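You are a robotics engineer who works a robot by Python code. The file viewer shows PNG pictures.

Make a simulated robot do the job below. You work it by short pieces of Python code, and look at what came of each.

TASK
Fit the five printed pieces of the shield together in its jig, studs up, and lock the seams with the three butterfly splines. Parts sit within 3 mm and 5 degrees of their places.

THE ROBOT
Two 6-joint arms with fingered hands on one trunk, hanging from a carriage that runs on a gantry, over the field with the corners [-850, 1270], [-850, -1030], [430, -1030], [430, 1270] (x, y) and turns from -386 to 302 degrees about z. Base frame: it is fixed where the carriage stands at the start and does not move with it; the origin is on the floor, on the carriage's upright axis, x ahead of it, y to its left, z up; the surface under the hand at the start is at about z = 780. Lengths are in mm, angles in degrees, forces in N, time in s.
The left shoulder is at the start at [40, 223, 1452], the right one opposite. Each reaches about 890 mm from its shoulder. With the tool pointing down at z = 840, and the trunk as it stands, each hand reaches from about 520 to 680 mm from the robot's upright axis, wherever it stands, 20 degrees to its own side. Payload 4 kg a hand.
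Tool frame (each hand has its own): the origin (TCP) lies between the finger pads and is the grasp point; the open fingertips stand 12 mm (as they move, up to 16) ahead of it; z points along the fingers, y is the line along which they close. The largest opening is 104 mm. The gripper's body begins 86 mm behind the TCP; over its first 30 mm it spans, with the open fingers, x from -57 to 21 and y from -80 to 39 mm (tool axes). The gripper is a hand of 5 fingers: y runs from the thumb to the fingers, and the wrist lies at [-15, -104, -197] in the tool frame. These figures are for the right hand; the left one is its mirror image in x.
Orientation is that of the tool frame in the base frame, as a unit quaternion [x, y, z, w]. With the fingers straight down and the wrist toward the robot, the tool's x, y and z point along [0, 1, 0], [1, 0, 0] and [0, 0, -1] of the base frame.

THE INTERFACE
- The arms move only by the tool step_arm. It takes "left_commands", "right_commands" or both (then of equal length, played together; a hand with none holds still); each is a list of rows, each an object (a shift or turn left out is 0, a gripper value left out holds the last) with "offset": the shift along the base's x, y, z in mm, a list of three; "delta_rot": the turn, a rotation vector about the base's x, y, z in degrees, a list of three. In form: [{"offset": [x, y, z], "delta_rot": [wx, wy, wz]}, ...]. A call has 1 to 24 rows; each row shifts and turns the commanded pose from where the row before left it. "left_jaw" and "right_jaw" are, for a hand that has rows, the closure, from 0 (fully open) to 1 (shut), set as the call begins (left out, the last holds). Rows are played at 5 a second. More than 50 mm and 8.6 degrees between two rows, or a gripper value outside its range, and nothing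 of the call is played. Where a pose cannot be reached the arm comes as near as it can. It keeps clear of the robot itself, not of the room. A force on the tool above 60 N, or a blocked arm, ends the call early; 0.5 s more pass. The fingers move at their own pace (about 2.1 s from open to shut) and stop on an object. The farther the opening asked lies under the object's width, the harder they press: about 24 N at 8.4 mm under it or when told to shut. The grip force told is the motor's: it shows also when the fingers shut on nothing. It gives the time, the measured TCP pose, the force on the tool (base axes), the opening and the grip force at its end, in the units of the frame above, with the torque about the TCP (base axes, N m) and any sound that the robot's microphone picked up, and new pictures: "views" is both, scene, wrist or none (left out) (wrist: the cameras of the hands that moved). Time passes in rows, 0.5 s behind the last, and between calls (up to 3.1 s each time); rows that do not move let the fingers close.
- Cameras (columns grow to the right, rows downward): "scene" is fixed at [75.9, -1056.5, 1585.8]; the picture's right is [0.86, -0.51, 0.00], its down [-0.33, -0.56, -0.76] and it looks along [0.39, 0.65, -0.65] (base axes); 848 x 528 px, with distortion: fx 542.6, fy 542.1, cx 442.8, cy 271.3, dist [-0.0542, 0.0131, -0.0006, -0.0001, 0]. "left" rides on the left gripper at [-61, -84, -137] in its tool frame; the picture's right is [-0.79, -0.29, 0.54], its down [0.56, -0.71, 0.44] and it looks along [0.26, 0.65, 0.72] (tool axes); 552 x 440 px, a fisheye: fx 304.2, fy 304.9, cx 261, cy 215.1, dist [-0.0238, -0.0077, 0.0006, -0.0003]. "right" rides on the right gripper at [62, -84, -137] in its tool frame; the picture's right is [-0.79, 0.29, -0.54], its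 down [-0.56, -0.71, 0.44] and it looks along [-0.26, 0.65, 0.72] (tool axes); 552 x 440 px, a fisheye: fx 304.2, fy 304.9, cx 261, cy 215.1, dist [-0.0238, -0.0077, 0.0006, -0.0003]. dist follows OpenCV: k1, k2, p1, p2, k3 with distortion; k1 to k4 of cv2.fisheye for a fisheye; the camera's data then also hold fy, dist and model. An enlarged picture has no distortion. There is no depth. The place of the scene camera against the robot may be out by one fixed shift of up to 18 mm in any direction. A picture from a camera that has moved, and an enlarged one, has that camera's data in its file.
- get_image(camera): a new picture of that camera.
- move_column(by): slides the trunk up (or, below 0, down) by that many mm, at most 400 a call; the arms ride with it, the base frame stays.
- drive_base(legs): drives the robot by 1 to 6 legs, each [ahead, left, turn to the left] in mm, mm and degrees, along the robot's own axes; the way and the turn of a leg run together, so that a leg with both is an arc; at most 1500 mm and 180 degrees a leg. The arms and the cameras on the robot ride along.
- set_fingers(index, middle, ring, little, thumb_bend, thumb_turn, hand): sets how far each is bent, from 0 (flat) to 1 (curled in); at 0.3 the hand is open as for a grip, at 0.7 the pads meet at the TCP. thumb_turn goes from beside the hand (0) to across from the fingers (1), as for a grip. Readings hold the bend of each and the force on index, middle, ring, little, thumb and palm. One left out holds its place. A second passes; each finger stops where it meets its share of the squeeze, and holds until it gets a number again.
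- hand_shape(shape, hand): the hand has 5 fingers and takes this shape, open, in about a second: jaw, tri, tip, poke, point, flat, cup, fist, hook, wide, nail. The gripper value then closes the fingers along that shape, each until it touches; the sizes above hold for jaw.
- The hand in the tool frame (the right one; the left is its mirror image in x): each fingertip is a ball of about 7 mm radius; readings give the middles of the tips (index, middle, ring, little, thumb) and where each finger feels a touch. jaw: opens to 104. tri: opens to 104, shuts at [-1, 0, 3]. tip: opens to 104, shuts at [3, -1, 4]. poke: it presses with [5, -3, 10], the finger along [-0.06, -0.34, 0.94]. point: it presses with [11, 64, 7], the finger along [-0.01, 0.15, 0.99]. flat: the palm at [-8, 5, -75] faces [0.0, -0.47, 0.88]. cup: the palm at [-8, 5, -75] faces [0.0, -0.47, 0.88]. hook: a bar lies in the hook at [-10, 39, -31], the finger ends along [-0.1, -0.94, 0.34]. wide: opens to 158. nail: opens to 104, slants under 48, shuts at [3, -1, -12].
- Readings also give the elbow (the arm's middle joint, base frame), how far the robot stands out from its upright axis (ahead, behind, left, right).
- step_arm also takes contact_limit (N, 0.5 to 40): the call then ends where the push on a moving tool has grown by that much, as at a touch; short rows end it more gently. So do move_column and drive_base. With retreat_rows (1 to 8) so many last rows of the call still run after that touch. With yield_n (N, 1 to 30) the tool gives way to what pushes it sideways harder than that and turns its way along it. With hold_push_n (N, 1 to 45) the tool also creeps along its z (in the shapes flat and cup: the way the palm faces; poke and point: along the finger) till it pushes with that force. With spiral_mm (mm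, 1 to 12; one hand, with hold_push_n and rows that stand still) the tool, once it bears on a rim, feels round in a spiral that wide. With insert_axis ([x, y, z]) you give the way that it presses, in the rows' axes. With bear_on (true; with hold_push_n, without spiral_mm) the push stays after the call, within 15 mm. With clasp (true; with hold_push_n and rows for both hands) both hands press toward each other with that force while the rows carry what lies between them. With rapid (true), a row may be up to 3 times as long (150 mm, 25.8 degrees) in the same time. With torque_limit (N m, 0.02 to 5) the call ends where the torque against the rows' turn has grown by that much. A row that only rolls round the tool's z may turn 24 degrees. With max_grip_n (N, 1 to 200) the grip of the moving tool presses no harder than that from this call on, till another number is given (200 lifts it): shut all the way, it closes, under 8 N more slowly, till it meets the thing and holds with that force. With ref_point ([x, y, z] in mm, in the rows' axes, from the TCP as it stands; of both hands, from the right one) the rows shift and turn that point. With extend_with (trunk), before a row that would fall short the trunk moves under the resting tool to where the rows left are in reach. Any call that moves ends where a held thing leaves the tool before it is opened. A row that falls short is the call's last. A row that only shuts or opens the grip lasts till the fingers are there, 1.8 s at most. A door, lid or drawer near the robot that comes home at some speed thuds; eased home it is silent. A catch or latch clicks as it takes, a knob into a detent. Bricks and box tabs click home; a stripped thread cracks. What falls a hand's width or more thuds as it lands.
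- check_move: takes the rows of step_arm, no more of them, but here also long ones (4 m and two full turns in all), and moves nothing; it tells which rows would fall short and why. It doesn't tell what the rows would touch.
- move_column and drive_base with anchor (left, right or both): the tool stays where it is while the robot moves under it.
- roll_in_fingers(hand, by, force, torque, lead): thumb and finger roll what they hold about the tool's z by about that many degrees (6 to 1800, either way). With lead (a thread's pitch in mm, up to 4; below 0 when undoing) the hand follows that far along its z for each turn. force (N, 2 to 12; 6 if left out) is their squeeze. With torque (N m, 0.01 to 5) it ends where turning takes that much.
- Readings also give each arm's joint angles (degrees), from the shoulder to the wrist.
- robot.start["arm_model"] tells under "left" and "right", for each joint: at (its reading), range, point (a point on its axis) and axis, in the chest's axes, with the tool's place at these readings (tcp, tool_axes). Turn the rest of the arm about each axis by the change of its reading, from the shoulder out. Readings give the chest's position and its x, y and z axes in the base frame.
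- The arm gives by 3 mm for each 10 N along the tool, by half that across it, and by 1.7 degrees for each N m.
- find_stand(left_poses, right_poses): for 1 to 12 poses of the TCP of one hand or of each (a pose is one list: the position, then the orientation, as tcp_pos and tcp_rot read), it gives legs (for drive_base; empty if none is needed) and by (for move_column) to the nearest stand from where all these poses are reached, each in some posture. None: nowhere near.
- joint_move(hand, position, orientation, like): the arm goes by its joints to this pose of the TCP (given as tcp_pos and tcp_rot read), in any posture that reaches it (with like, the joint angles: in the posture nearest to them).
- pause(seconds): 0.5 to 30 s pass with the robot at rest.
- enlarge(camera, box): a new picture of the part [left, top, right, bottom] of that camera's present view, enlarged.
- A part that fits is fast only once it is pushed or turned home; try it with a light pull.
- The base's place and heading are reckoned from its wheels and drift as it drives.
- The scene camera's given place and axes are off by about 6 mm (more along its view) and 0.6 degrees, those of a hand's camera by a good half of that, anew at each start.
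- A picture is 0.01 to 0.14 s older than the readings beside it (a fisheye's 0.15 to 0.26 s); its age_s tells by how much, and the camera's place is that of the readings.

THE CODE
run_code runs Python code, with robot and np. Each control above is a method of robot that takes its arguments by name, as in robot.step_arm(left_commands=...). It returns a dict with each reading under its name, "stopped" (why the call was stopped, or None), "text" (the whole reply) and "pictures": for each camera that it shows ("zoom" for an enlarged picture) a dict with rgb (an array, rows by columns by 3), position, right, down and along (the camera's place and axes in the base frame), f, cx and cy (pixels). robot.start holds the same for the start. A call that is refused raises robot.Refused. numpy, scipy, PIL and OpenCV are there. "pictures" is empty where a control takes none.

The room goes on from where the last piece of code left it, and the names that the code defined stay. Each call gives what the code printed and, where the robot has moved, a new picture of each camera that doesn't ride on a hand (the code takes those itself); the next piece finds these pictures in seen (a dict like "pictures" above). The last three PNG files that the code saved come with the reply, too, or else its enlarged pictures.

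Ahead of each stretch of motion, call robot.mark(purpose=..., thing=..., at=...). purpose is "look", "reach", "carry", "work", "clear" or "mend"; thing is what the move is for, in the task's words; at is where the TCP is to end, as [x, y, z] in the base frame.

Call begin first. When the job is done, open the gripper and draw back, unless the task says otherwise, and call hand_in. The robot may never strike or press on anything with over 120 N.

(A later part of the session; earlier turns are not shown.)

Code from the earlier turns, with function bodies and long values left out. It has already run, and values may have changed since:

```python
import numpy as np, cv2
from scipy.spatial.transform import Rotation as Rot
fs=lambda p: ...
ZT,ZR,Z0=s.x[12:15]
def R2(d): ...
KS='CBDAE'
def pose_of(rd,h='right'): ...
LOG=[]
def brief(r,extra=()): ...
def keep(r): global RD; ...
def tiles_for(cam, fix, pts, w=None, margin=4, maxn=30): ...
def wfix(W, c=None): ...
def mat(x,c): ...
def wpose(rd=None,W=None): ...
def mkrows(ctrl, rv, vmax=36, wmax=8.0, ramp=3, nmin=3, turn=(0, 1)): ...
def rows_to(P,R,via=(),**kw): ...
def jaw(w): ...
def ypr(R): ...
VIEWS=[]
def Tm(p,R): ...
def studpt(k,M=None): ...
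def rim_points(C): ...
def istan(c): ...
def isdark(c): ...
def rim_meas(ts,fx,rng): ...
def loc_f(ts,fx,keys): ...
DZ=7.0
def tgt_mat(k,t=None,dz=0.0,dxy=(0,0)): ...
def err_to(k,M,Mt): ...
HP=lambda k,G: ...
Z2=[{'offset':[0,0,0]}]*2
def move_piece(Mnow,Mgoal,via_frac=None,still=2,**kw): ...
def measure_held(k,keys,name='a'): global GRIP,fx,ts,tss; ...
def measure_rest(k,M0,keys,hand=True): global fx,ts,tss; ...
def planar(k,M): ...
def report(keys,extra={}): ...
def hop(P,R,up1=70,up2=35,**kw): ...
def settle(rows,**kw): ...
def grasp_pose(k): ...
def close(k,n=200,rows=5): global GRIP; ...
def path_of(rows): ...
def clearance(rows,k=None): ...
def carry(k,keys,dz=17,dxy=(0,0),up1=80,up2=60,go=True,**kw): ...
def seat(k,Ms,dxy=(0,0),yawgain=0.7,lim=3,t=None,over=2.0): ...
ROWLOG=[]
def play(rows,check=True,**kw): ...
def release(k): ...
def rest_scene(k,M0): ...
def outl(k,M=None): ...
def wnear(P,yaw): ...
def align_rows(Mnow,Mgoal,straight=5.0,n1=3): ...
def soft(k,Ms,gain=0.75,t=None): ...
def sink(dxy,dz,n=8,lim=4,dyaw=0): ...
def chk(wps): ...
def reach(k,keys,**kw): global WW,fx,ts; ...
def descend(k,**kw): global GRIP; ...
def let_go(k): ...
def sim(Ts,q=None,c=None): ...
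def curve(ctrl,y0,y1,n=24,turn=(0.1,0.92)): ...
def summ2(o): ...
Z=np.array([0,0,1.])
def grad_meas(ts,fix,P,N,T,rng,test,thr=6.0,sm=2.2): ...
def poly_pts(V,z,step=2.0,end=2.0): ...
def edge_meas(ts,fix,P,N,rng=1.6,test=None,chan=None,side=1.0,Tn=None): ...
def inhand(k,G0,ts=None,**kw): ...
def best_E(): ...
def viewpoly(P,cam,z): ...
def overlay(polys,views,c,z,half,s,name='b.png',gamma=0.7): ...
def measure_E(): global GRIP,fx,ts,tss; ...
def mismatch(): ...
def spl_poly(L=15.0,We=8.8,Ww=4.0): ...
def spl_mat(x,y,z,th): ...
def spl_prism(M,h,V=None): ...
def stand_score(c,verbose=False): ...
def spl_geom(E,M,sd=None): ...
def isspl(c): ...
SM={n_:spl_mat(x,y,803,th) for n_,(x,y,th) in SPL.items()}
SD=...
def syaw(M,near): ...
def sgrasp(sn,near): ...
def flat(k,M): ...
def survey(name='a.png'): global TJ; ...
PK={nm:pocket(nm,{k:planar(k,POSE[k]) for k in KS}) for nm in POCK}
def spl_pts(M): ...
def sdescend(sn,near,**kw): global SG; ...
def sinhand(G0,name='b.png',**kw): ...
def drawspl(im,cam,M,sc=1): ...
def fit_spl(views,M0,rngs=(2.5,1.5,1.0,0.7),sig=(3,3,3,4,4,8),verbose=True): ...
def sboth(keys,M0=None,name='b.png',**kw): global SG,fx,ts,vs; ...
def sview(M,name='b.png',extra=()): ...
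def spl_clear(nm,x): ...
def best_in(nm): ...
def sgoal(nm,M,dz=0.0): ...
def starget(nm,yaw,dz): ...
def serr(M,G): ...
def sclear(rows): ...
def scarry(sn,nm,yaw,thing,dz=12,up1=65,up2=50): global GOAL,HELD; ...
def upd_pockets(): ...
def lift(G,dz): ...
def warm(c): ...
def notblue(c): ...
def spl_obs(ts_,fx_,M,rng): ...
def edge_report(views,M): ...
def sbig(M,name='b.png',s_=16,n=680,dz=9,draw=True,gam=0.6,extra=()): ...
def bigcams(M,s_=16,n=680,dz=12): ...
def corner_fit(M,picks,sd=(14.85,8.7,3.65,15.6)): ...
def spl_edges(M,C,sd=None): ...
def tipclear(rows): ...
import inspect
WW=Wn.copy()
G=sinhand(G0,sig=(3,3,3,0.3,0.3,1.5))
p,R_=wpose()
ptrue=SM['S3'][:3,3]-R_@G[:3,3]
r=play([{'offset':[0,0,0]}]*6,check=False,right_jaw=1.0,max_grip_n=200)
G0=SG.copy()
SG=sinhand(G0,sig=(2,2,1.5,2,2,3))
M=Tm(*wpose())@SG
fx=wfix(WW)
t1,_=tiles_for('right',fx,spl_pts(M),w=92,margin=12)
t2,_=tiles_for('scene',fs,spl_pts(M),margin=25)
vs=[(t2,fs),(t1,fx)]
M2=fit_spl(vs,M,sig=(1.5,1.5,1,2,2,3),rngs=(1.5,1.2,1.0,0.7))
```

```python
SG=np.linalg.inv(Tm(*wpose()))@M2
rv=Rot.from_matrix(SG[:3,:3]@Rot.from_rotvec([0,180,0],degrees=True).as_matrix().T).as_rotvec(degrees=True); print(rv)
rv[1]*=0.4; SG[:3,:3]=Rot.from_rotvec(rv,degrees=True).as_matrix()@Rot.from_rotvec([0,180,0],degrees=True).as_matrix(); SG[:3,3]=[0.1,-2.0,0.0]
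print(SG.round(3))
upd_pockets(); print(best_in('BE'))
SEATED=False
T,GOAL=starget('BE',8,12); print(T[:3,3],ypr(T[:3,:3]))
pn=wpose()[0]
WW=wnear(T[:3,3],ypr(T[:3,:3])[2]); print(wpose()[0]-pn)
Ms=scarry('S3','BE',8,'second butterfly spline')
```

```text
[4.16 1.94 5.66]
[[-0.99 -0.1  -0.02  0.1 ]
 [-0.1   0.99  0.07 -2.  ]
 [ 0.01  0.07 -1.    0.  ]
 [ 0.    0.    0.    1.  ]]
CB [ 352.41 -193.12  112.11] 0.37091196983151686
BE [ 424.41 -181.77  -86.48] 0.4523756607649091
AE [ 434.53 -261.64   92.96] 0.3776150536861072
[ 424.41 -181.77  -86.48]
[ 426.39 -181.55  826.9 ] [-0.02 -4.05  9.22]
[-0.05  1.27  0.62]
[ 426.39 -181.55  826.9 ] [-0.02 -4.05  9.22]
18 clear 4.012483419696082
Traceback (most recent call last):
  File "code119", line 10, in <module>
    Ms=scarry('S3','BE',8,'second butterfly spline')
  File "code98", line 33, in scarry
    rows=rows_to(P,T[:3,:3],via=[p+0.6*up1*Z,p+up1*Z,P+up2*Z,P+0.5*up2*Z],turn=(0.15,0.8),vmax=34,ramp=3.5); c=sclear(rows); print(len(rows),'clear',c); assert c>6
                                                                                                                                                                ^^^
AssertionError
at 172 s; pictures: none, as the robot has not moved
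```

```python
def sclear2(rows):
    best=(1e9,)
    for i,T in enumerate(path_of(rows)):
        M=T@SG
        for m in KS:
            X=studpt(m)+[0,0,17.2]; d=max(np.linalg.norm(M[:2,3]-X[:2])-26-4,M[2,3]-17.5-X[2])
            if d<best[0]: best=(d,m,i/4,M[:3,3].round(1))
        for n_,S in SM.items():
            if n_!=HELD:
                d=max(np.linalg.norm(M[:2,3]-S[:2,3])-42,M[2,3]-17.5-S[2,3])
                if d<best[0]: best=(d,n_,i/4,M[:3,3].round(1))
    return best
p,_=wpose(); P=T[:3,3]
for up1,up2 in [(65,50),(75,70),(80,85)]:
    rows=rows_to(P,T[:3,:3],via=[p+0.6*up1*Z,p+up1*Z,P+up2*Z,P+0.5*up2*Z],turn=(0.15,0.8),vmax=34,ramp=3.5); print(len(rows),sclear2(rows),tipclear(rows[:]))
```

```text
18 (np.float64(4.012483419696082), 'E', 15.75, array([ 422.3, -189. ,  842.3])) (np.float64(4.8), 'S3', 1.5)
18 (np.float64(6.360105421948674), 'E', 15.75, array([ 423.2, -185.8,  844.6])) (np.float64(5.2), 'S3', 1.5)
18 (np.float64(7.216503291008166), 'E', 15.75, array([ 423.6, -184.4,  845.5])) (np.float64(5.3), 'S3', 1.5)
at 172 s; pictures: none, as the robot has not moved
```

```python
Ms=scarry('S3','BE',8,'second butterfly spline',up1=70,up2=78)
sbig(Ms,extra=[np.c_[PK['BE'][2],np.full(8,ZT+DZ-0.55)]],dz=12)
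```

```text
[ 426.39 -181.55  826.9 ] [-0.02 -4.05  9.22]
18 clear 6.73790275343913
t 176.2 stop None pos [ 426.3 -181.8  827.3] yaw 9.04 tilt [ 0.06 -4.16] F [-0.1, -0.6, -0.6] w 6.3 grip 17.0 ff [7.7, 8.0, 0.1, 0.1, 15.9, 0.1] q [16.7, -3.0, 0.0, 62.6, -26.2, -43.0, 34.6]
localize n 1110 rim 114 screws 5 rms 0.065 corr [ 0.66  1.09  0.46 -0.12  0.1  -0.04] sd [0.03 0.02 0.03 0.02 0.02 0.01]
tiles 9 tool [ 426.31 -180.43  826.17] [ 0.09 -4.14  9.04] reading [ 426.3 -181.8  827.3] [ 0.06 -4.16  9.04]
spline n [41, 49] rms 0.094 corr [ 0.51  0.01 -1.37  1.41 -2.54 -1.57] sd [0.08 0.05 0.08 0.3  0.69 0.33]
 spline top [ 424.83 -180.63  824.65] axis -88.19 lean [-2.65 -1.5 ] in tool [ 0.05 -1.6   1.41]
off [ 0.43  1.13  9.9   1.54 -2.62 -1.74]
at 176 s; pictures: scene, a.png, b.png
```

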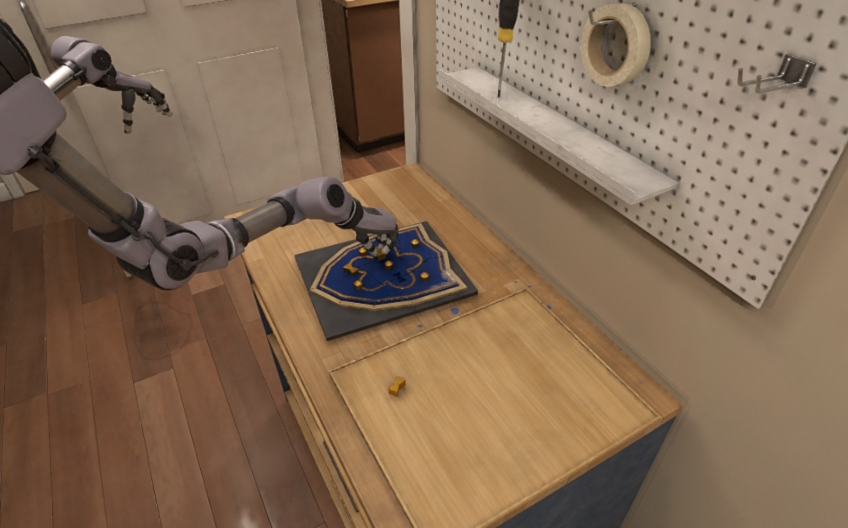

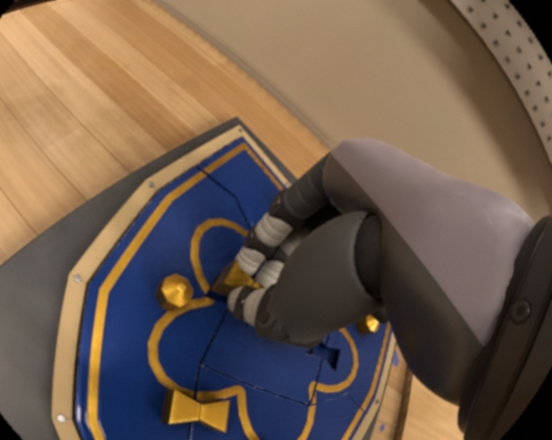

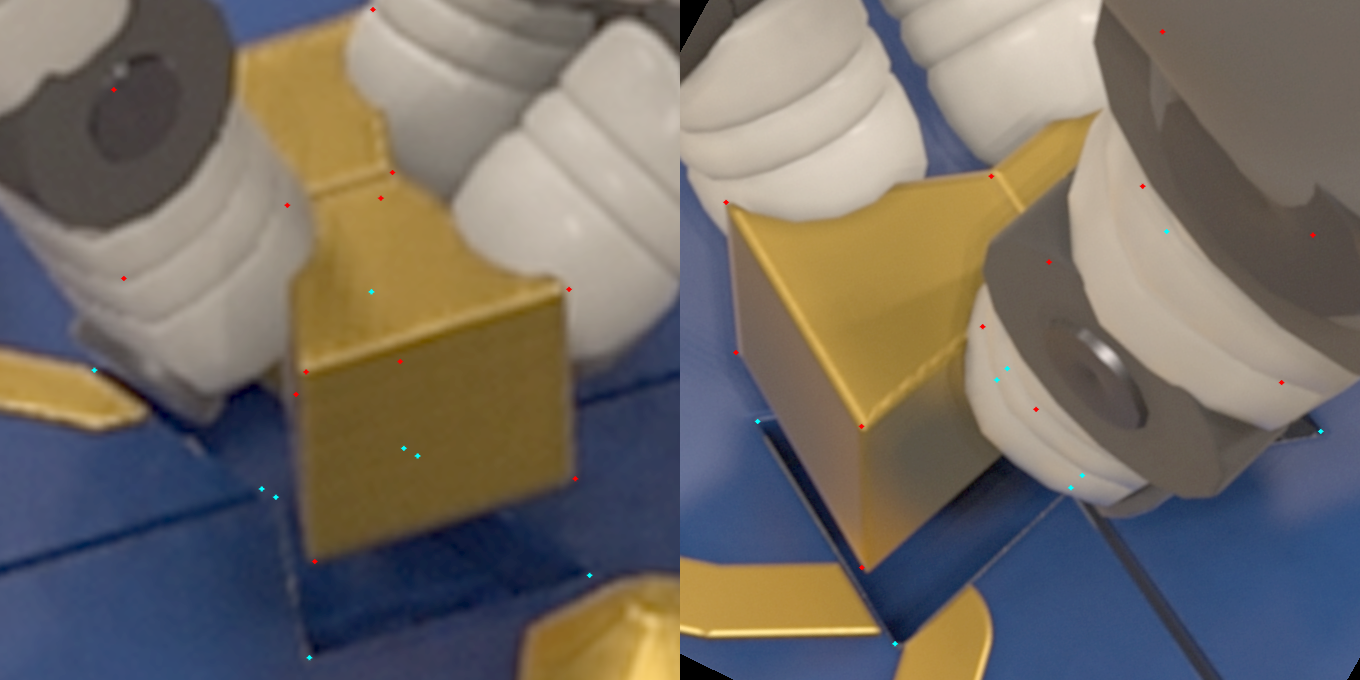

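```python
M2=fit_spl(vs,Ms,sig=(1.5,1.5,1.5,4,4,4),rngs=(1.0,0.8,0.6)); print(serr(M2,GOAL))
M3=fit_spl(vs,M2,sig=(1.5,1.5,1.5,4,4,4),rngs=(0.8,0.6)); print(serr(M3,GOAL))
print(SD, spl_poly(*SD[:3]))
sbig(M3,draw=False,dz=9,s_=18,n=720)
```

```text
spline n [40, 47] rms 0.085 corr [-0.02 -0.01  0.02  0.05 -0.37 -0.17] sd [0.08 0.05 0.08 0.3  0.68 0.32]
[ 0.41  1.12  9.92  1.58 -3.   -1.91]
spline n [40, 46] rms 0.082 corr [-0.01 -0.    0.    0.01 -0.05 -0.02] sd [0.08 0.06 0.08 0.3  0.68 0.33]
[ 0.4   1.12  9.92  1.6  -3.05 -1.93]
[14.95  8.86  3.57 15.58] [[ 14.95   8.86]
 [ 14.95  -8.86]
 [  0.    -3.57]
 [-14.95  -8.86]
 [-14.95   8.86]
 [  0.     3.57]]
at 176 s; pictures: b.png
```

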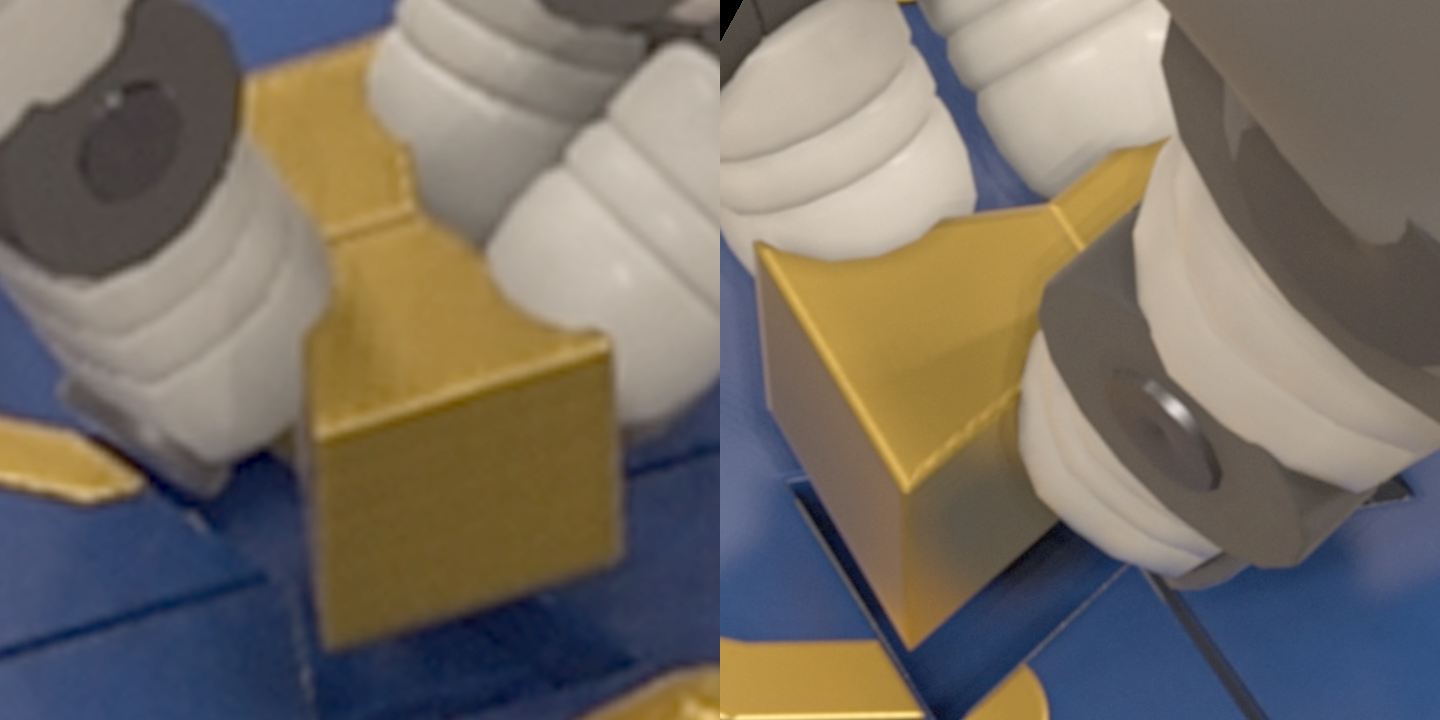

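```python
Ms=M3; SG=np.linalg.inv(Tm(*wpose()))@Ms
play(align_rows(Ms,lift(GOAL,6.0),straight=2.6)+Z2,contact_limit=3)
Ms=sboth('CBDA',sig=(1.5,1.5,1,2,2,3),rngs=(1.5,1.2,1.0,0.7)); print('off',serr(Ms,GOAL))
sbig(Ms,extra=[np.c_[PK['BE'][2],np.full(8,ZT+DZ-0.55)]],dz=12)
```

```text
t 178.0 stop None pos [ 425.3 -184.2  824.5] yaw 10.88 tilt [-1.4  -0.74] F [-0.7, -0.7, 0.1] w 6.4 grip 17.1 ff [7.8, 8.3, 0.0, 0.0, 16.1, 0.0] q [18.5, -2.4, 0.0, 61.3, -21.8, -46.2, 29.5]
localize n 1113 rim 114 screws 5 rms 0.060 corr [ 0.66  0.37  0.51 -0.04  0.08  0.05] sd [0.03 0.02 0.03 0.02 0.02 0.01]
tiles 12 tool [ 426.27 -182.59  822.44] [-1.44 -0.77 10.94] reading [ 425.3 -184.2  824.5] [-1.4  -0.74 10.88]
spline n [54, 53] rms 0.141 corr [-0.27  0.07 -0.11 -0.3   1.16  0.21] sd [0.08 0.06 0.11 0.35 0.55 0.3 ]
 spline top [ 424.43 -182.83  820.93] axis -86.35 lean [1.53 0.27] in tool [ 0.16 -1.87  1.48]
off [ 0.02 -1.06  6.18 -0.26  1.53  0.13]
at 178 s; pictures: scene, a.png, b.png
```

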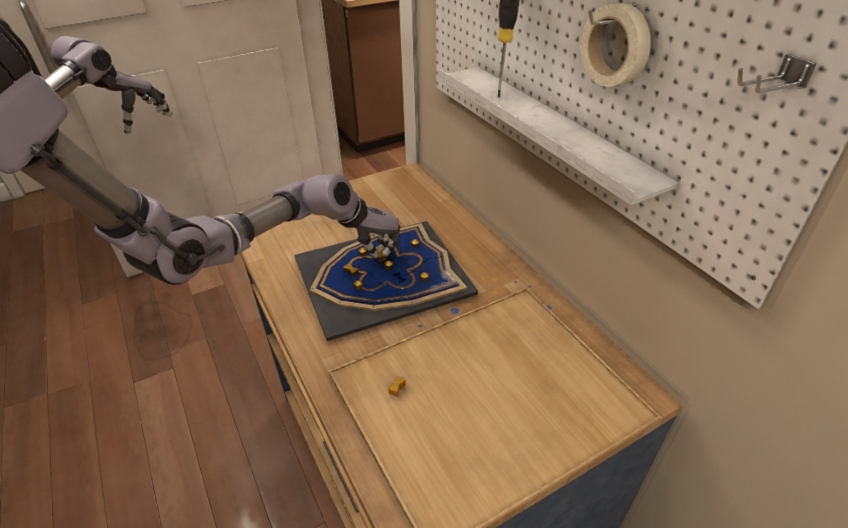

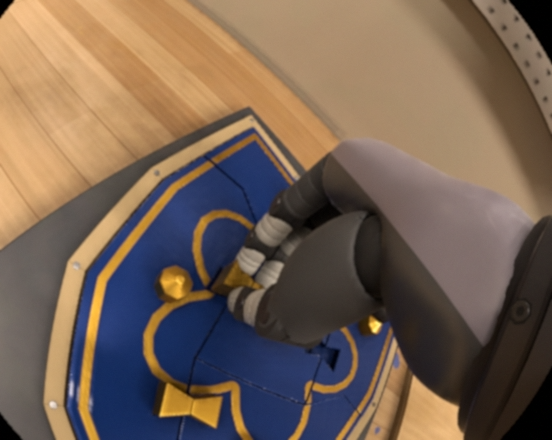

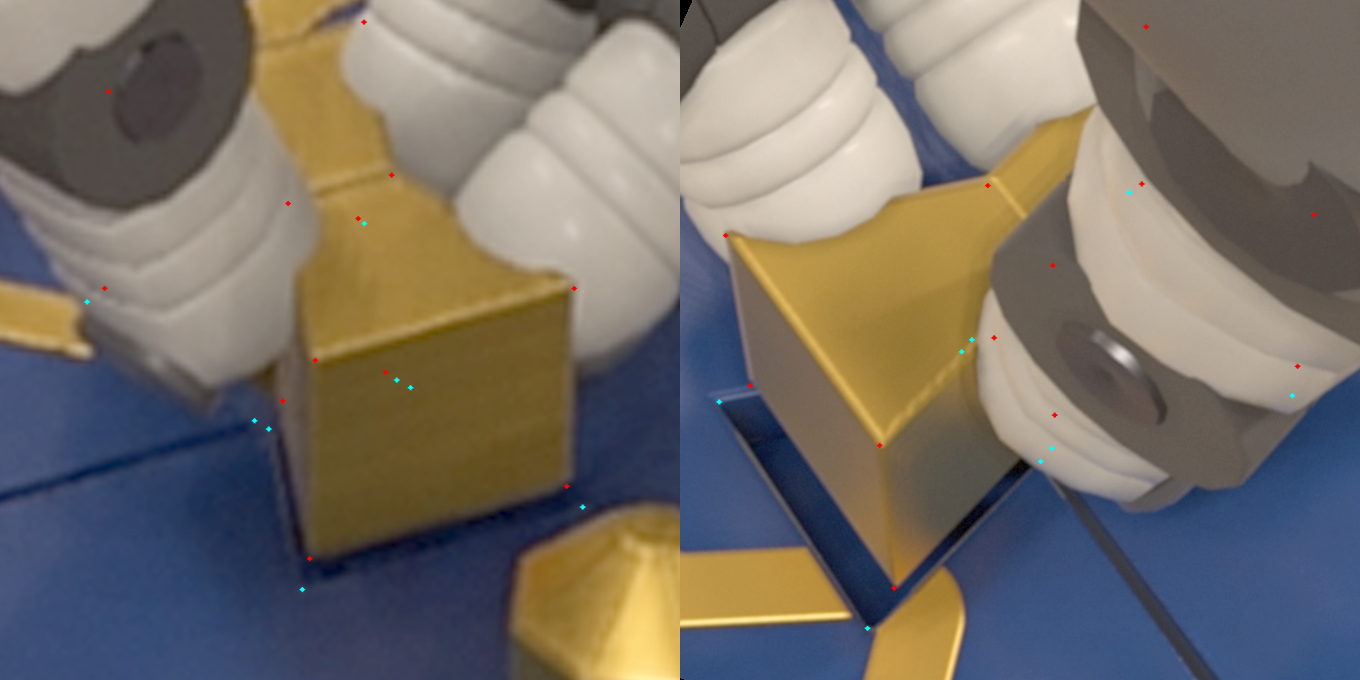

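```python
SGk=np.linalg.inv(Tm(*wpose()))@Ms
# blend the two measures of the seat in the grip
Tprev=Tm(*VIEWS[-2][2]); SGa=np.linalg.inv(Tprev)@M3
d=serr(SGk,SGa); print(d); SG=mat(d*0.35,SGa[:3,3])@SGa
Mb=Tm(*wpose())@SG; e=serr(Mb,GOAL); print(e,'bottom',(Mb@[0,0,-15.6,1]-GOAL@[0,0,-15.6,1])[:3])
r=play([{'offset':[0,0.5,-0.1]},{'offset':[0,0.4,-0.3]},{'offset':[0,0.15,-0.3]}]+Z2,contact_limit=3)
Ms=sboth('CBDA',sig=(0.7,0.7,0.7,0.7,0.7,1),rngs=(1.0,0.7)); print('off',serr(Ms,GOAL),'bottom',(Ms@[0,0,-15.6,1]-GOAL@[0,0,-15.6,1])[:3])
sbig(Ms,extra=[np.c_[PK['BE'][2],np.full(8,ZT+DZ-0.55)]],dz=12)
```

```text
[ 0.12 -0.25  0.1   1.19 -0.08 -0.25]
[ 0.19 -1.11  6.25 -0.07  0.77 -0.01] bottom [-0.02 -1.13  6.25]
t 179.2 stop None pos [ 425.7 -182.3  822.6] yaw 10.88 tilt [-1.4  -0.74] F [0.0, 0.0, -1.0] w 7.7 grip 16.9 ff [7.8, 8.4, 0.1, 0.0, 16.3, 0.1] q [18.7, -2.6, 0.0, 60.8, -22.1, -46.0, 29.8]
localize n 1107 rim 116 screws 5 rms 0.064 corr [-0.82  0.55  1.24  0.08  0.09 -0.08] sd [0.03 0.02 0.03 0.02 0.02 0.01]
tiles 11 tool [ 425.99 -180.82  821.68] [-1.41 -0.77 10.93] reading [ 425.7 -182.3  822.6] [-1.4  -0.74 10.88]
spline n [57, 53] rms 0.135 corr [-0.33 -0.08  0.16 -0.25  0.79  0.32] sd [0.07 0.06 0.1  0.33 0.44 0.27]
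 spline top [ 423.99 -181.18  820.4 ] axis -86.17 lean [1.57 0.29] in tool [ 0.06 -2.04  1.25]
off [-0.42  0.58  5.65 -0.29  1.57  0.31] bottom [-0.84  0.51  5.66]
at 179 s; pictures: scene, a.png, b.png
```

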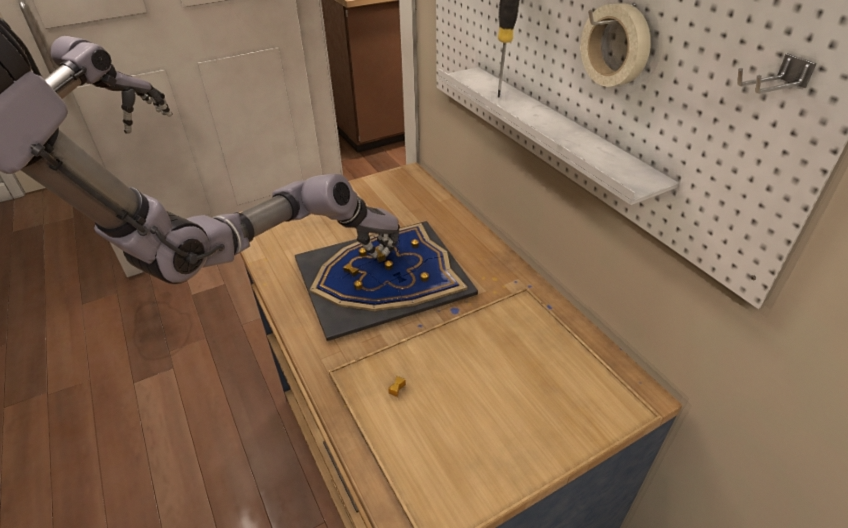

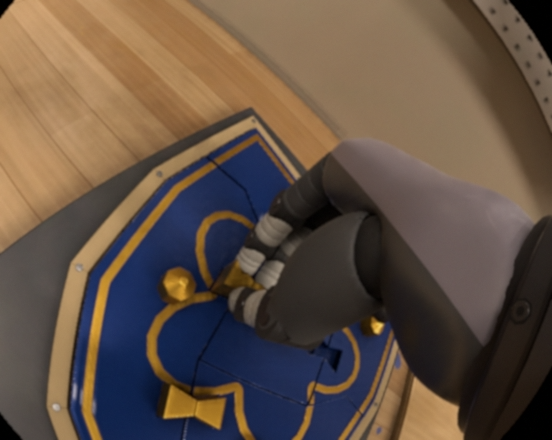

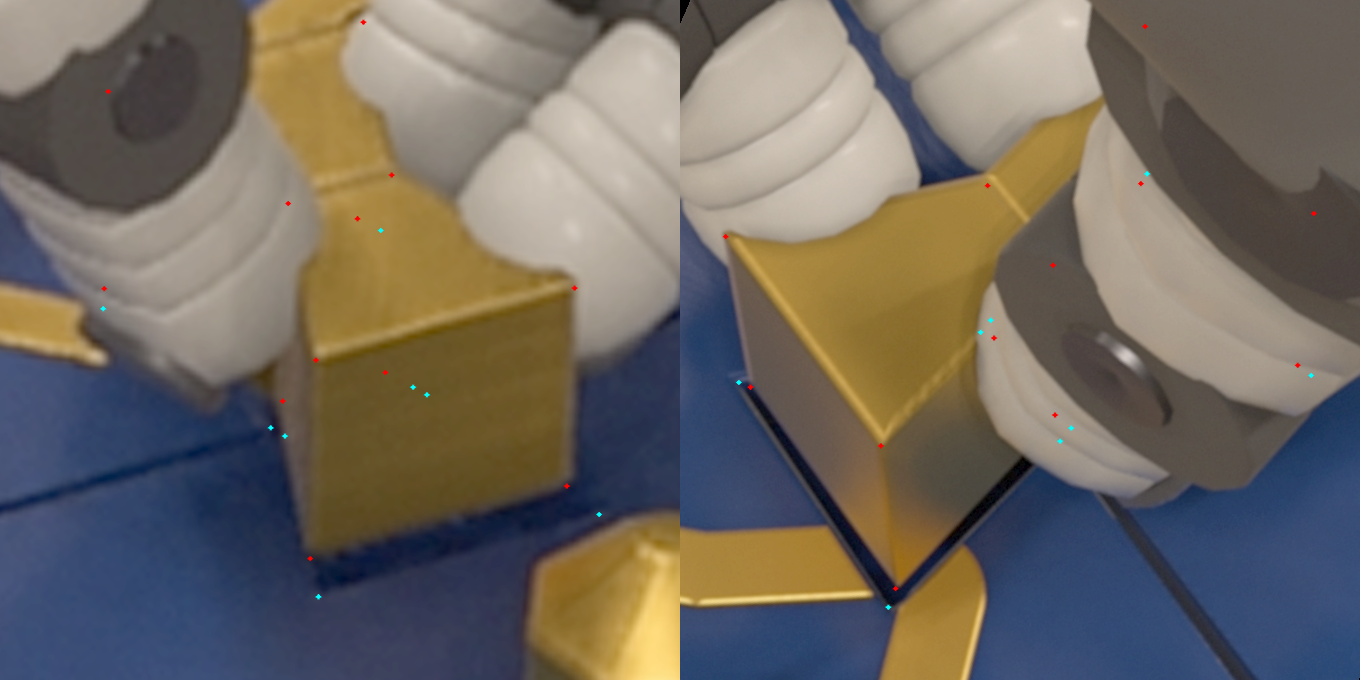

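```python
for i,rows,kw in ROWLOG[-45:]:
    d=np.sum([r_.get('offset',[0,0,0]) for r_ in rows],axis=0); w=np.sum([r_.get('delta_rot',[0,0,0]) for r_ in rows],axis=0)
    a,b=LOG[i-1],LOG[i]
    try:
        dp=np.array(b['right_tcp_pos'])-np.array(a['right_tcp_pos'])
        dq=np.array(b['right_joint angles'])-np.array(a['right_joint angles'])
        if np.linalg.norm(d)<40: print(i,'cmd',d.round(2),'rot',w.round(1),'got',dp.round(1),'err',(dp-d).round(1),'dq',dq.round(1),'stop' if b['stopped'] else '')
    except Exception as ex: print(i,ex)
```

```text
29 cmd [-2.6   9.14  0.01] rot [0 0 0] got [-3.   8.6  1.2] err [-0.4 -0.5  1.2] dq [ 0.4 -1.1  0.  -0.7 -0.9  0.   0.5] 
31 cmd [  0.64  -1.   -27.06] rot [-0.3 -0.1  0.2] got [ -0.1  -1.6 -26.9] err [-0.7 -0.6  0.2] dq [ 7.7 -5.7  0.  -8.  -3.9  2.1 -5.6] 
32 cmd [0.  0.  0.3] rot [0 0 0] got [0. 0. 0.] err [ 0.   0.  -0.3] dq [0.  0.  0.  0.  0.  0.  0.1] 
34 cmd [ 1.06 -0.05 -8.51] rot [-1.7  0.9 -0.4] got [  1.2  -1.5 -10. ] err [ 0.1 -1.5 -1.5] dq [ 2.4 -0.3  0.  -6.2 -1.2  1.3  1.8] 
35 cmd [-0.45  0.2  -7.8 ] rot [0. 0. 0.] got [-0.6  1.8 -7.5] err [-0.2  1.6  0.3] dq [ 0.5 -0.1  0.  -2.2 -0.2  1.4  1. ] stop
40 cmd [  0.92  -0.56 -29.13] rot [0.3 0.  0.1] got [  2.1  -1.4 -29.2] err [ 1.2 -0.8 -0.1] dq [ 3.1 -3.1  0.  -8.  -3.7  5.2 -1.8] 
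41 cmd [0.  0.  0.3] rot [0 0 0] got [-0.2  0.2 -0.3] err [-0.2  0.2 -0.6] dq [ 0.   0.   0.   0.  -0.1  0.   0.1] 
42 cmd [ 0.1  -0.04 35.  ] rot [0. 0. 0.] got [-0.9  1.2 35.1] err [-1.   1.2  0.1] dq [-3.4  3.8  0.   9.   4.5 -6.   1.9] 
45 cmd [ 0.71 -0.35 -7.63] rot [ 0.2 -0.1  0.4] got [ 2.8 -0.9 -6.7] err [ 2.1 -0.6  0.9] dq [ 1.3 -1.   0.  -2.2  0.3 -0.5 -2.3] 
46 cmd [-0.55 -0.5  -8.3 ] rot [0. 0. 0.] got [-1.5  1.  -6.6] err [-1.   1.5  1.7] dq [ 0.6 -0.8  0.  -1.6  0.1  0.1 -1.5] stop
52 cmd [ -0.85   1.15 -28.29] rot [ 0.1  0.1 -0.2] got [ -1.6   0.9 -26.9] err [-0.8 -0.3  1.4] dq [ 8.1 -6.2  0.  -8.3 -6.5  0.5 -4.9] 
53 cmd [0.  0.  0.3] rot [0 0 0] got [ 0.  -0.2  0.2] err [ 0.  -0.2 -0.1] dq [ 0.   0.   0.   0.   0.  -0.1 -0.1] 
55 cmd [-1.14 -0.56 -9.93] rot [-2.8  0.  -1.6] got [-1.  -1.1 -9.3] err [ 0.1 -0.5  0.6] dq [ 1.2 -1.3  0.  -3.6 -4.1  0.   1.5] 
56 cmd [ 0.    0.95 -8.  ] rot [ 0.   0.  -0.4] got [ 0.3 -1.1 -8.6] err [ 0.3 -2.  -0.6] dq [ 0.4 -0.3  0.  -1.8 -0.7  1.   1.3] 
57 cmd [0 0 0] rot [0. 0. 1.] got [ 0.1  0.  -0.1] err [ 0.1  0.  -0.1] dq [-0.2  0.1  0.   0.1  0.1  0.4 -0.4] 
58 cmd [0.  0.  0.3] rot [0. 0. 1.] got [ 0.  -0.1  0. ] err [ 0.  -0.1 -0.3] dq [-0.3  0.2  0.   0.3  0.3  0.7 -0.9] 
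59 cmd [0 0 0] rot [0 0 0] got [0.  0.1 0.2] err [0.  0.1 0.2] dq [ 0.   0.   0.   0.   0.  -0.1 -0.1] 
60 cmd [ 0.3  -0.15  0.  ] rot [ 0.   0.  -1.4] got [ 0.1 -0.1  0. ] err [-0.2  0.1  0. ] dq [ 0.3 -0.2  0.  -0.3 -0.3 -0.6  1. ] 
61 cmd [0.  0.  0.6] rot [0 0 0] got [0.2 0.  0.2] err [ 0.2  0.  -0.4] dq [ 0.   0.1  0.   0.1  0.   0.  -0.1] 
65 cmd [ -0.12   0.88 -35.05] rot [ 0.2 -0.   0.5] got [  0.2   0.9 -36.8] err [ 0.3  0.  -1.8] dq [ 3.6 -4.5  0.  -7.1  0.8  3.9 -6. ] 
66 cmd [0 0 0] rot [0 0 0] got [-0.1  0.   0.1] err [-0.1  0.   0.1] dq [ 0.   0.   0.   0.1  0.  -0.1  0. ] 
68 cmd [-0.76 -2.13 -4.01] rot [0.  0.1 0.9] got [-0.8 -2.8 -2.5] err [-0.  -0.7  1.5] dq [-0.3  0.6  0.   0.1  1.7  0.3 -1.3] 
69 cmd [ 1.01  1.05 -1.06] rot [0.  2.  3.9] got [ 0.4  0.9 -1.6] err [-0.6 -0.1 -0.5] dq [ 1.2  1.3  0.   0.   6.1 -2.6 -6.1] 
70 cmd [ 0.05  0.05 -5.5 ] rot [ 0.   0.  -0.4] got [ 1.3 -0.7 -1.9] err [ 1.3 -0.7  3.6] dq [ 0.2  0.   0.  -0.5 -0.5  0.3  0.7] stop
72 cmd [-0.3   0.45  1.65] rot [0 0 0] got [-1.2  1.1  1.3] err [-0.9  0.7 -0.4] dq [-0.1 -0.1  0.   0.3 -0.1 -0.3  0. ] 
73 cmd [-0.25  0.45 -6.3 ] rot [0. 0. 0.] got [-0.6  0.8 -3.8] err [-0.4  0.3  2.5] dq [ 0.1 -0.1  0.  -0.9 -0.2  0.8  0.2] stop
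75 cmd [0 0 0] rot [0 0 0] got [1.1 0.7 0.5] err [1.1 0.7 0.5] dq [ 0.   0.   0.   0.1  0.  -0.1  0. ] 
76 cmd [0.  0.  0.8] rot [0 0 0] got [-0.2  0.1 -0.3] err [-0.2  0.1 -1.1] dq [ 0.1  0.   0.  -0.1  0.1  0.  -0.1] 
78 cmd [-8.57 -1.11  0.  ] rot [0 0 0] got [-8.6 -1.2 -0.4] err [-0.  -0.1 -0.4] dq [-1.6 -0.5  0.   2.2 -0.2 -0.5 -0.5] 
80 cmd [ -0.13  -0.08 -35.07] rot [-0.3  0.4 -0.2] got [ -0.2  -1.3 -34.4] err [-0.1 -1.2  0.7] dq [  6.7  -7.    0.   -6.5   2.7   1.3 -10.8] 
81 cmd [0 0 0] rot [0 0 0] got [0.  0.1 0.1] err [0.  0.1 0.1] dq [0. 0. 0. 0. 0. 0. 0.] 
83 cmd [-0.34 -1.02 -4.01] rot [-1.6  3.   1.9] got [-1.  -2.4 -2.8] err [-0.7 -1.4  1.2] dq [ 1.8  0.6  0.  -1.3  4.4 -3.2 -5.1] 
84 cmd [ 0.    1.05 -0.7 ] rot [0 0 0] got [ 0.4  1.9 -1.9] err [ 0.4  0.8 -1.2] dq [ 0.2 -0.2  0.  -0.5 -0.3  0.2  0.3]
at 179 s; pictures: none, as the robot has not moved
```

```python
rows=[{'offset':[0.25,-0.17,-0.4]},{'offset':[0.22,-0.15,-0.45]}]+[{'offset':[0,0,-v]} for v in (0.7,0.9,0.9,0.7,0.5)]
r=play(rows+Z2,check=False,contact_limit=3.5)
if r['stopped']: r=keep(robot.pause(seconds=0.5)); brief(r)
SEATED=True
Ms=sboth('CBDA',sig=(0.7,0.7,1.0,1,1,1.5),rngs=(1.2,1.0,0.7)); print('off',serr(Ms,GOAL),'bottom',(Ms@[0,0,-15.6,1]-GOAL@[0,0,-15.6,1])[:3])
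sbig(Ms,extra=[np.c_[PK['BE'][2],np.full(8,ZT+DZ-0.55)]],dz=9)
```

```text
t 181.2 stop None pos [ 426.9 -182.7  817.2] yaw 10.88 tilt [-1.4  -0.74] F [0.7, 0.7, -0.9] w 7.5 grip 16.7 ff [7.7, 8.3, 0.1, 0.0, 15.9, 0.0] q [19.0, -2.5, 0.0, 59.5, -22.4, -45.0, 30.3]
localize n 1086 rim 109 screws 5 rms 0.063 corr [ 0.4   0.06 -0.1   0.06 -0.01 -0.01] sd [0.03 0.02 0.03 0.02 0.02 0.01]
tiles 12 tool [ 426.69 -181.14  816.9 ] [-1.42 -0.75 10.9 ] reading [ 426.9 -182.7  817.2] [-1.4  -0.74 10.88]
spline n [39, 36] rms 0.116 corr [ 0.09 -0.33  0.18  0.88 -0.81  0.78] sd [0.07 0.06 0.09 0.32 0.71 0.31]
 spline top [ 424.78 -181.83  815.8 ] axis -85.42 lean [ 0.78 -0.56] in tool [-0.28 -2.02  1.09]
off [ 0.37 -0.06  1.05  0.57  0.77  1.06] bottom [0.16 0.09 1.06]
at 181 s; pictures: scene, a.png, b.png
```

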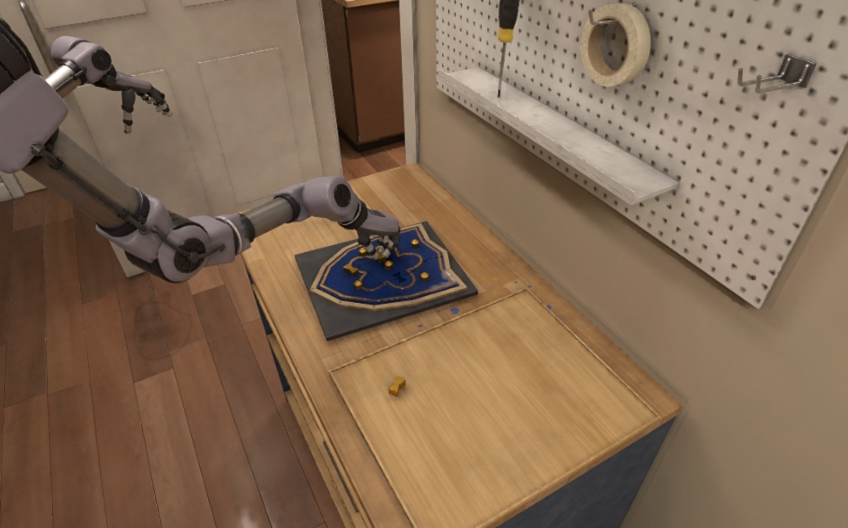

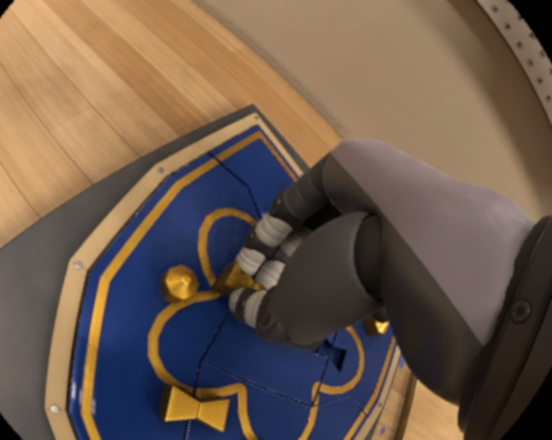

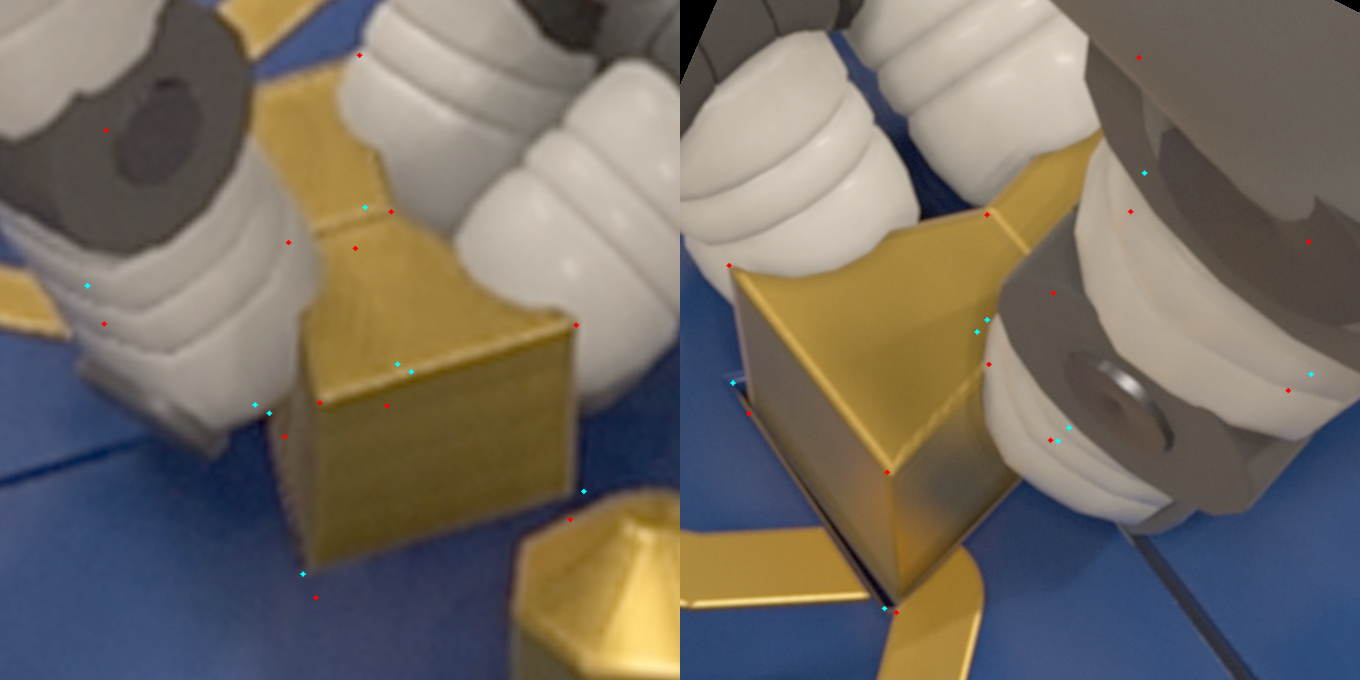

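```python
robot.mark(purpose='clear',thing='second butterfly spline',at=[427,-183,817])
r=play([{'offset':[0,0,0.1]}]*3,check=False,max_grip_n=2)
r=play([{'offset':[0,0,0.1]}]*4,check=False,right_jaw=jaw(31))
print(r['right_fingertips'])
Ms=sboth('CBDA',M0=lift(GOAL,-0.7),sig=(0.7,0.7,1.0,1,1,1.5),rngs=(1.5,1.2,1.0,0.7)); print('off',serr(Ms,GOAL))
sbig(Ms,extra=[np.c_[PK['BE'][2],np.full(8,ZT+DZ-0.55)]],dz=7)
```

```text
t 182.3 stop None pos [ 427.  -182.8  817.3] yaw 10.88 tilt [-1.4  -0.74] F [0.6, -0.3, -0.4] w 8.0 grip 2.8 ff [1.3, 1.9, 0.0, 0.1, 3.0, 0.0] q [19.0, -2.5, 0.0, 59.5, -22.4, -45.0, 30.3]
t 184.2 stop None pos [ 426.8 -182.8  817.2] yaw 10.88 tilt [-1.4  -0.74] F [0.6, 0.0, -0.6] w 31.4 grip 0.1 ff [0.0, 0.1, 0.0, 0.0, 0.1, 0.1] q [19.0, -2.5, 0.0, 59.5, -22.4, -45.0, 30.3]
[[8.2, 21.8, 4.0], [-10.4, 23.0, 3.8], [-25.9, -6.9, -56.0], [-41.9, -9.2, -62.5], [0.2, -23.3, 3.2]]
localize n 1072 rim 107 screws 5 rms 0.061 corr [ 0.8  -0.03 -0.74  0.07 -0.03  0.02] sd [0.02 0.02 0.03 0.02 0.02 0.01]
tiles 11 tool [ 426.57 -181.25  816.88] [-1.44 -0.74 10.92] reading [ 426.8 -182.8  817.2] [-1.4  -0.74 10.88]
spline n [53, 59] rms 0.145 corr [ 0.11 -0.29 -0.19  0.69 -2.2   1.03] sd [0.06 0.05 0.08 0.29 0.54 0.22]
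 spline top [ 424.52 -182.05  813.86] axis -85.44 lean [-2.19 -0.71] in tool [-0.3  -2.19  3.01]
off [ 0.11 -0.29 -0.89  0.69 -2.2   1.03]
at 184 s; pictures: scene, a.png, b.png
```

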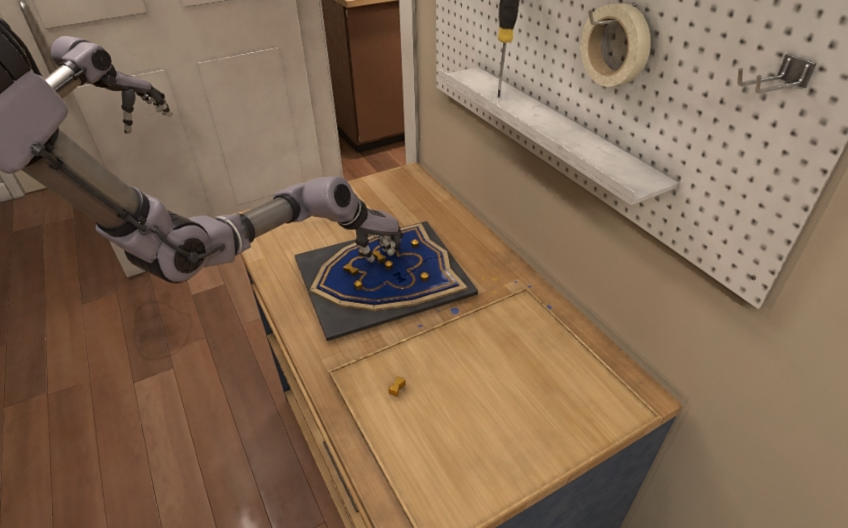

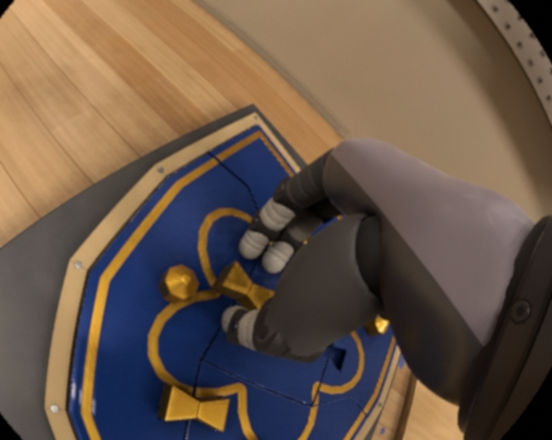

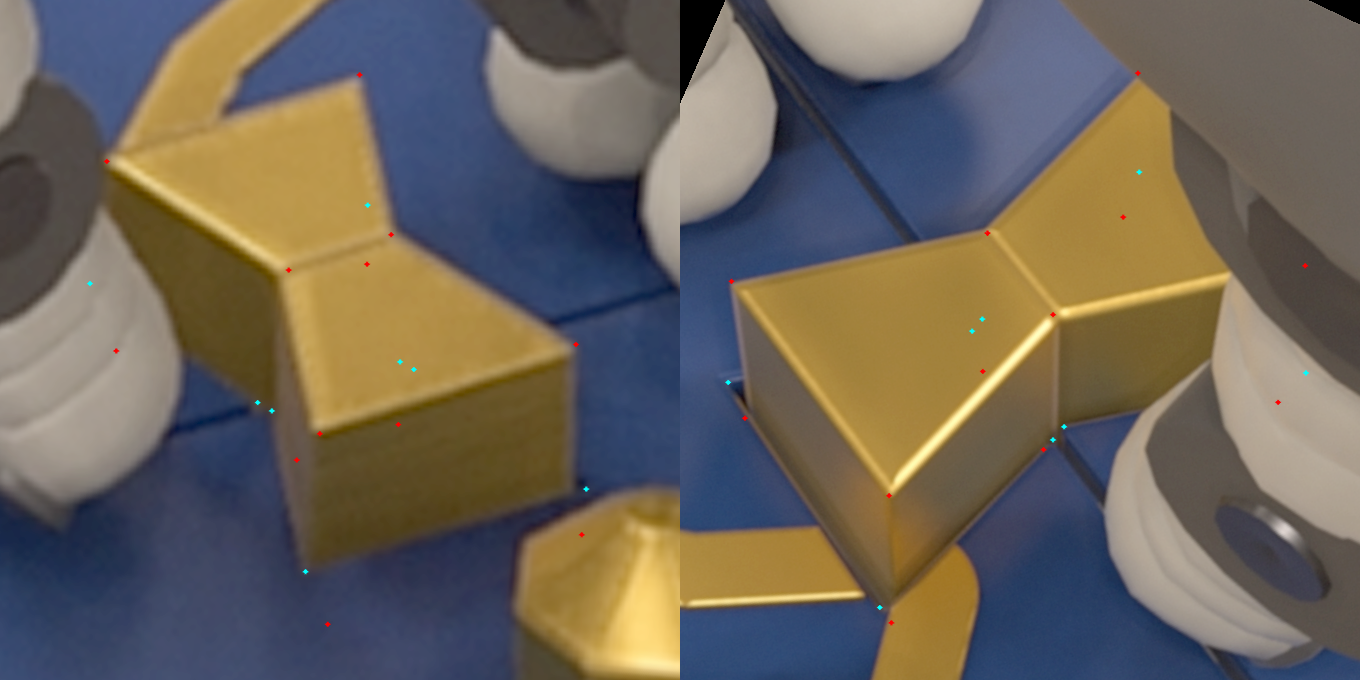

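```python
SM['S3']=spl_mat(424.5,-182.0,813.9,-85.6); HELD=None; SEATED=False
t2,_=tiles_for('scene',fs,spl_pts(SM['S2']),margin=25)
M=fit_spl([(t2,fs)],SM['S2'],sig=(3,3,0.1,0.1,0.1,6),rngs=(2.5,1.5,1.0,0.7)); print(serr(M,SM['S2']))
P,R=sgrasp('S2',-56); print(P,ypr(R))
# correction of the reading on the tray, as found at the last grasp
Wn=np.eye(4); Wn[:3,3]=[-0.1,0.4,-2.1]
Pt=P+35*Z; Pr=Pt-Wn[:3,3]; pr,Rr=pose_of(RD)
rv=Rot.from_matrix(R@Rr.T).as_rotvec(degrees=True); print(rv)
rows=mkrows([np.zeros(3),40*Z,60*Z,75*Z,Pr-pr+50*Z,Pr-pr],rv,vmax=38,ramp=3.5,turn=(0.2,0.95))
print(len(rows),tipclear(rows))
for i,T in enumerate(path_of(rows)):
    if i%4==0: print(i//4,T[:3,3].round(1),np.round(ypr(T[:3,:3])[2]))
print(robot.check_move(right_commands=rows)['text'])
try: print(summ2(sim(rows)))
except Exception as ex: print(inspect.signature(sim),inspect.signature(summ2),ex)
```

```text
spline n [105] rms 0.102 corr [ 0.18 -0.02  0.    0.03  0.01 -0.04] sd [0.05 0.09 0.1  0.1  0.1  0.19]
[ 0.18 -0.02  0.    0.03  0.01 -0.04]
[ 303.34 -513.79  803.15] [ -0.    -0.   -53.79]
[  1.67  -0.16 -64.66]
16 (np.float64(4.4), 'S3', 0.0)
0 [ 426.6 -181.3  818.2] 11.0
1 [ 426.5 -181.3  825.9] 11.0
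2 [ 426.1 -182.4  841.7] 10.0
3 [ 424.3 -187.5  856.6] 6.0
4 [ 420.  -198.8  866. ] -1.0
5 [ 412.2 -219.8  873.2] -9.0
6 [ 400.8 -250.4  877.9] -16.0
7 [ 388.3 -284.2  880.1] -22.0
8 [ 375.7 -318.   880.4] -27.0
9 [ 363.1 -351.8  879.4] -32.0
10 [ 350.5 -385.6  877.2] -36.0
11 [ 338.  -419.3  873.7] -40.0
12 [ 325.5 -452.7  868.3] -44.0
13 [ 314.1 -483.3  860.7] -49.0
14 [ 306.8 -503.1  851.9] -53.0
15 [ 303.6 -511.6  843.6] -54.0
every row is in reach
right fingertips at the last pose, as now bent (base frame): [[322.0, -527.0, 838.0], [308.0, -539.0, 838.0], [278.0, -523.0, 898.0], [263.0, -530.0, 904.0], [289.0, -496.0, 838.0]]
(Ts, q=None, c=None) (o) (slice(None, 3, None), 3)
at 184 s; pictures: scene, 1104_zoom.png
```

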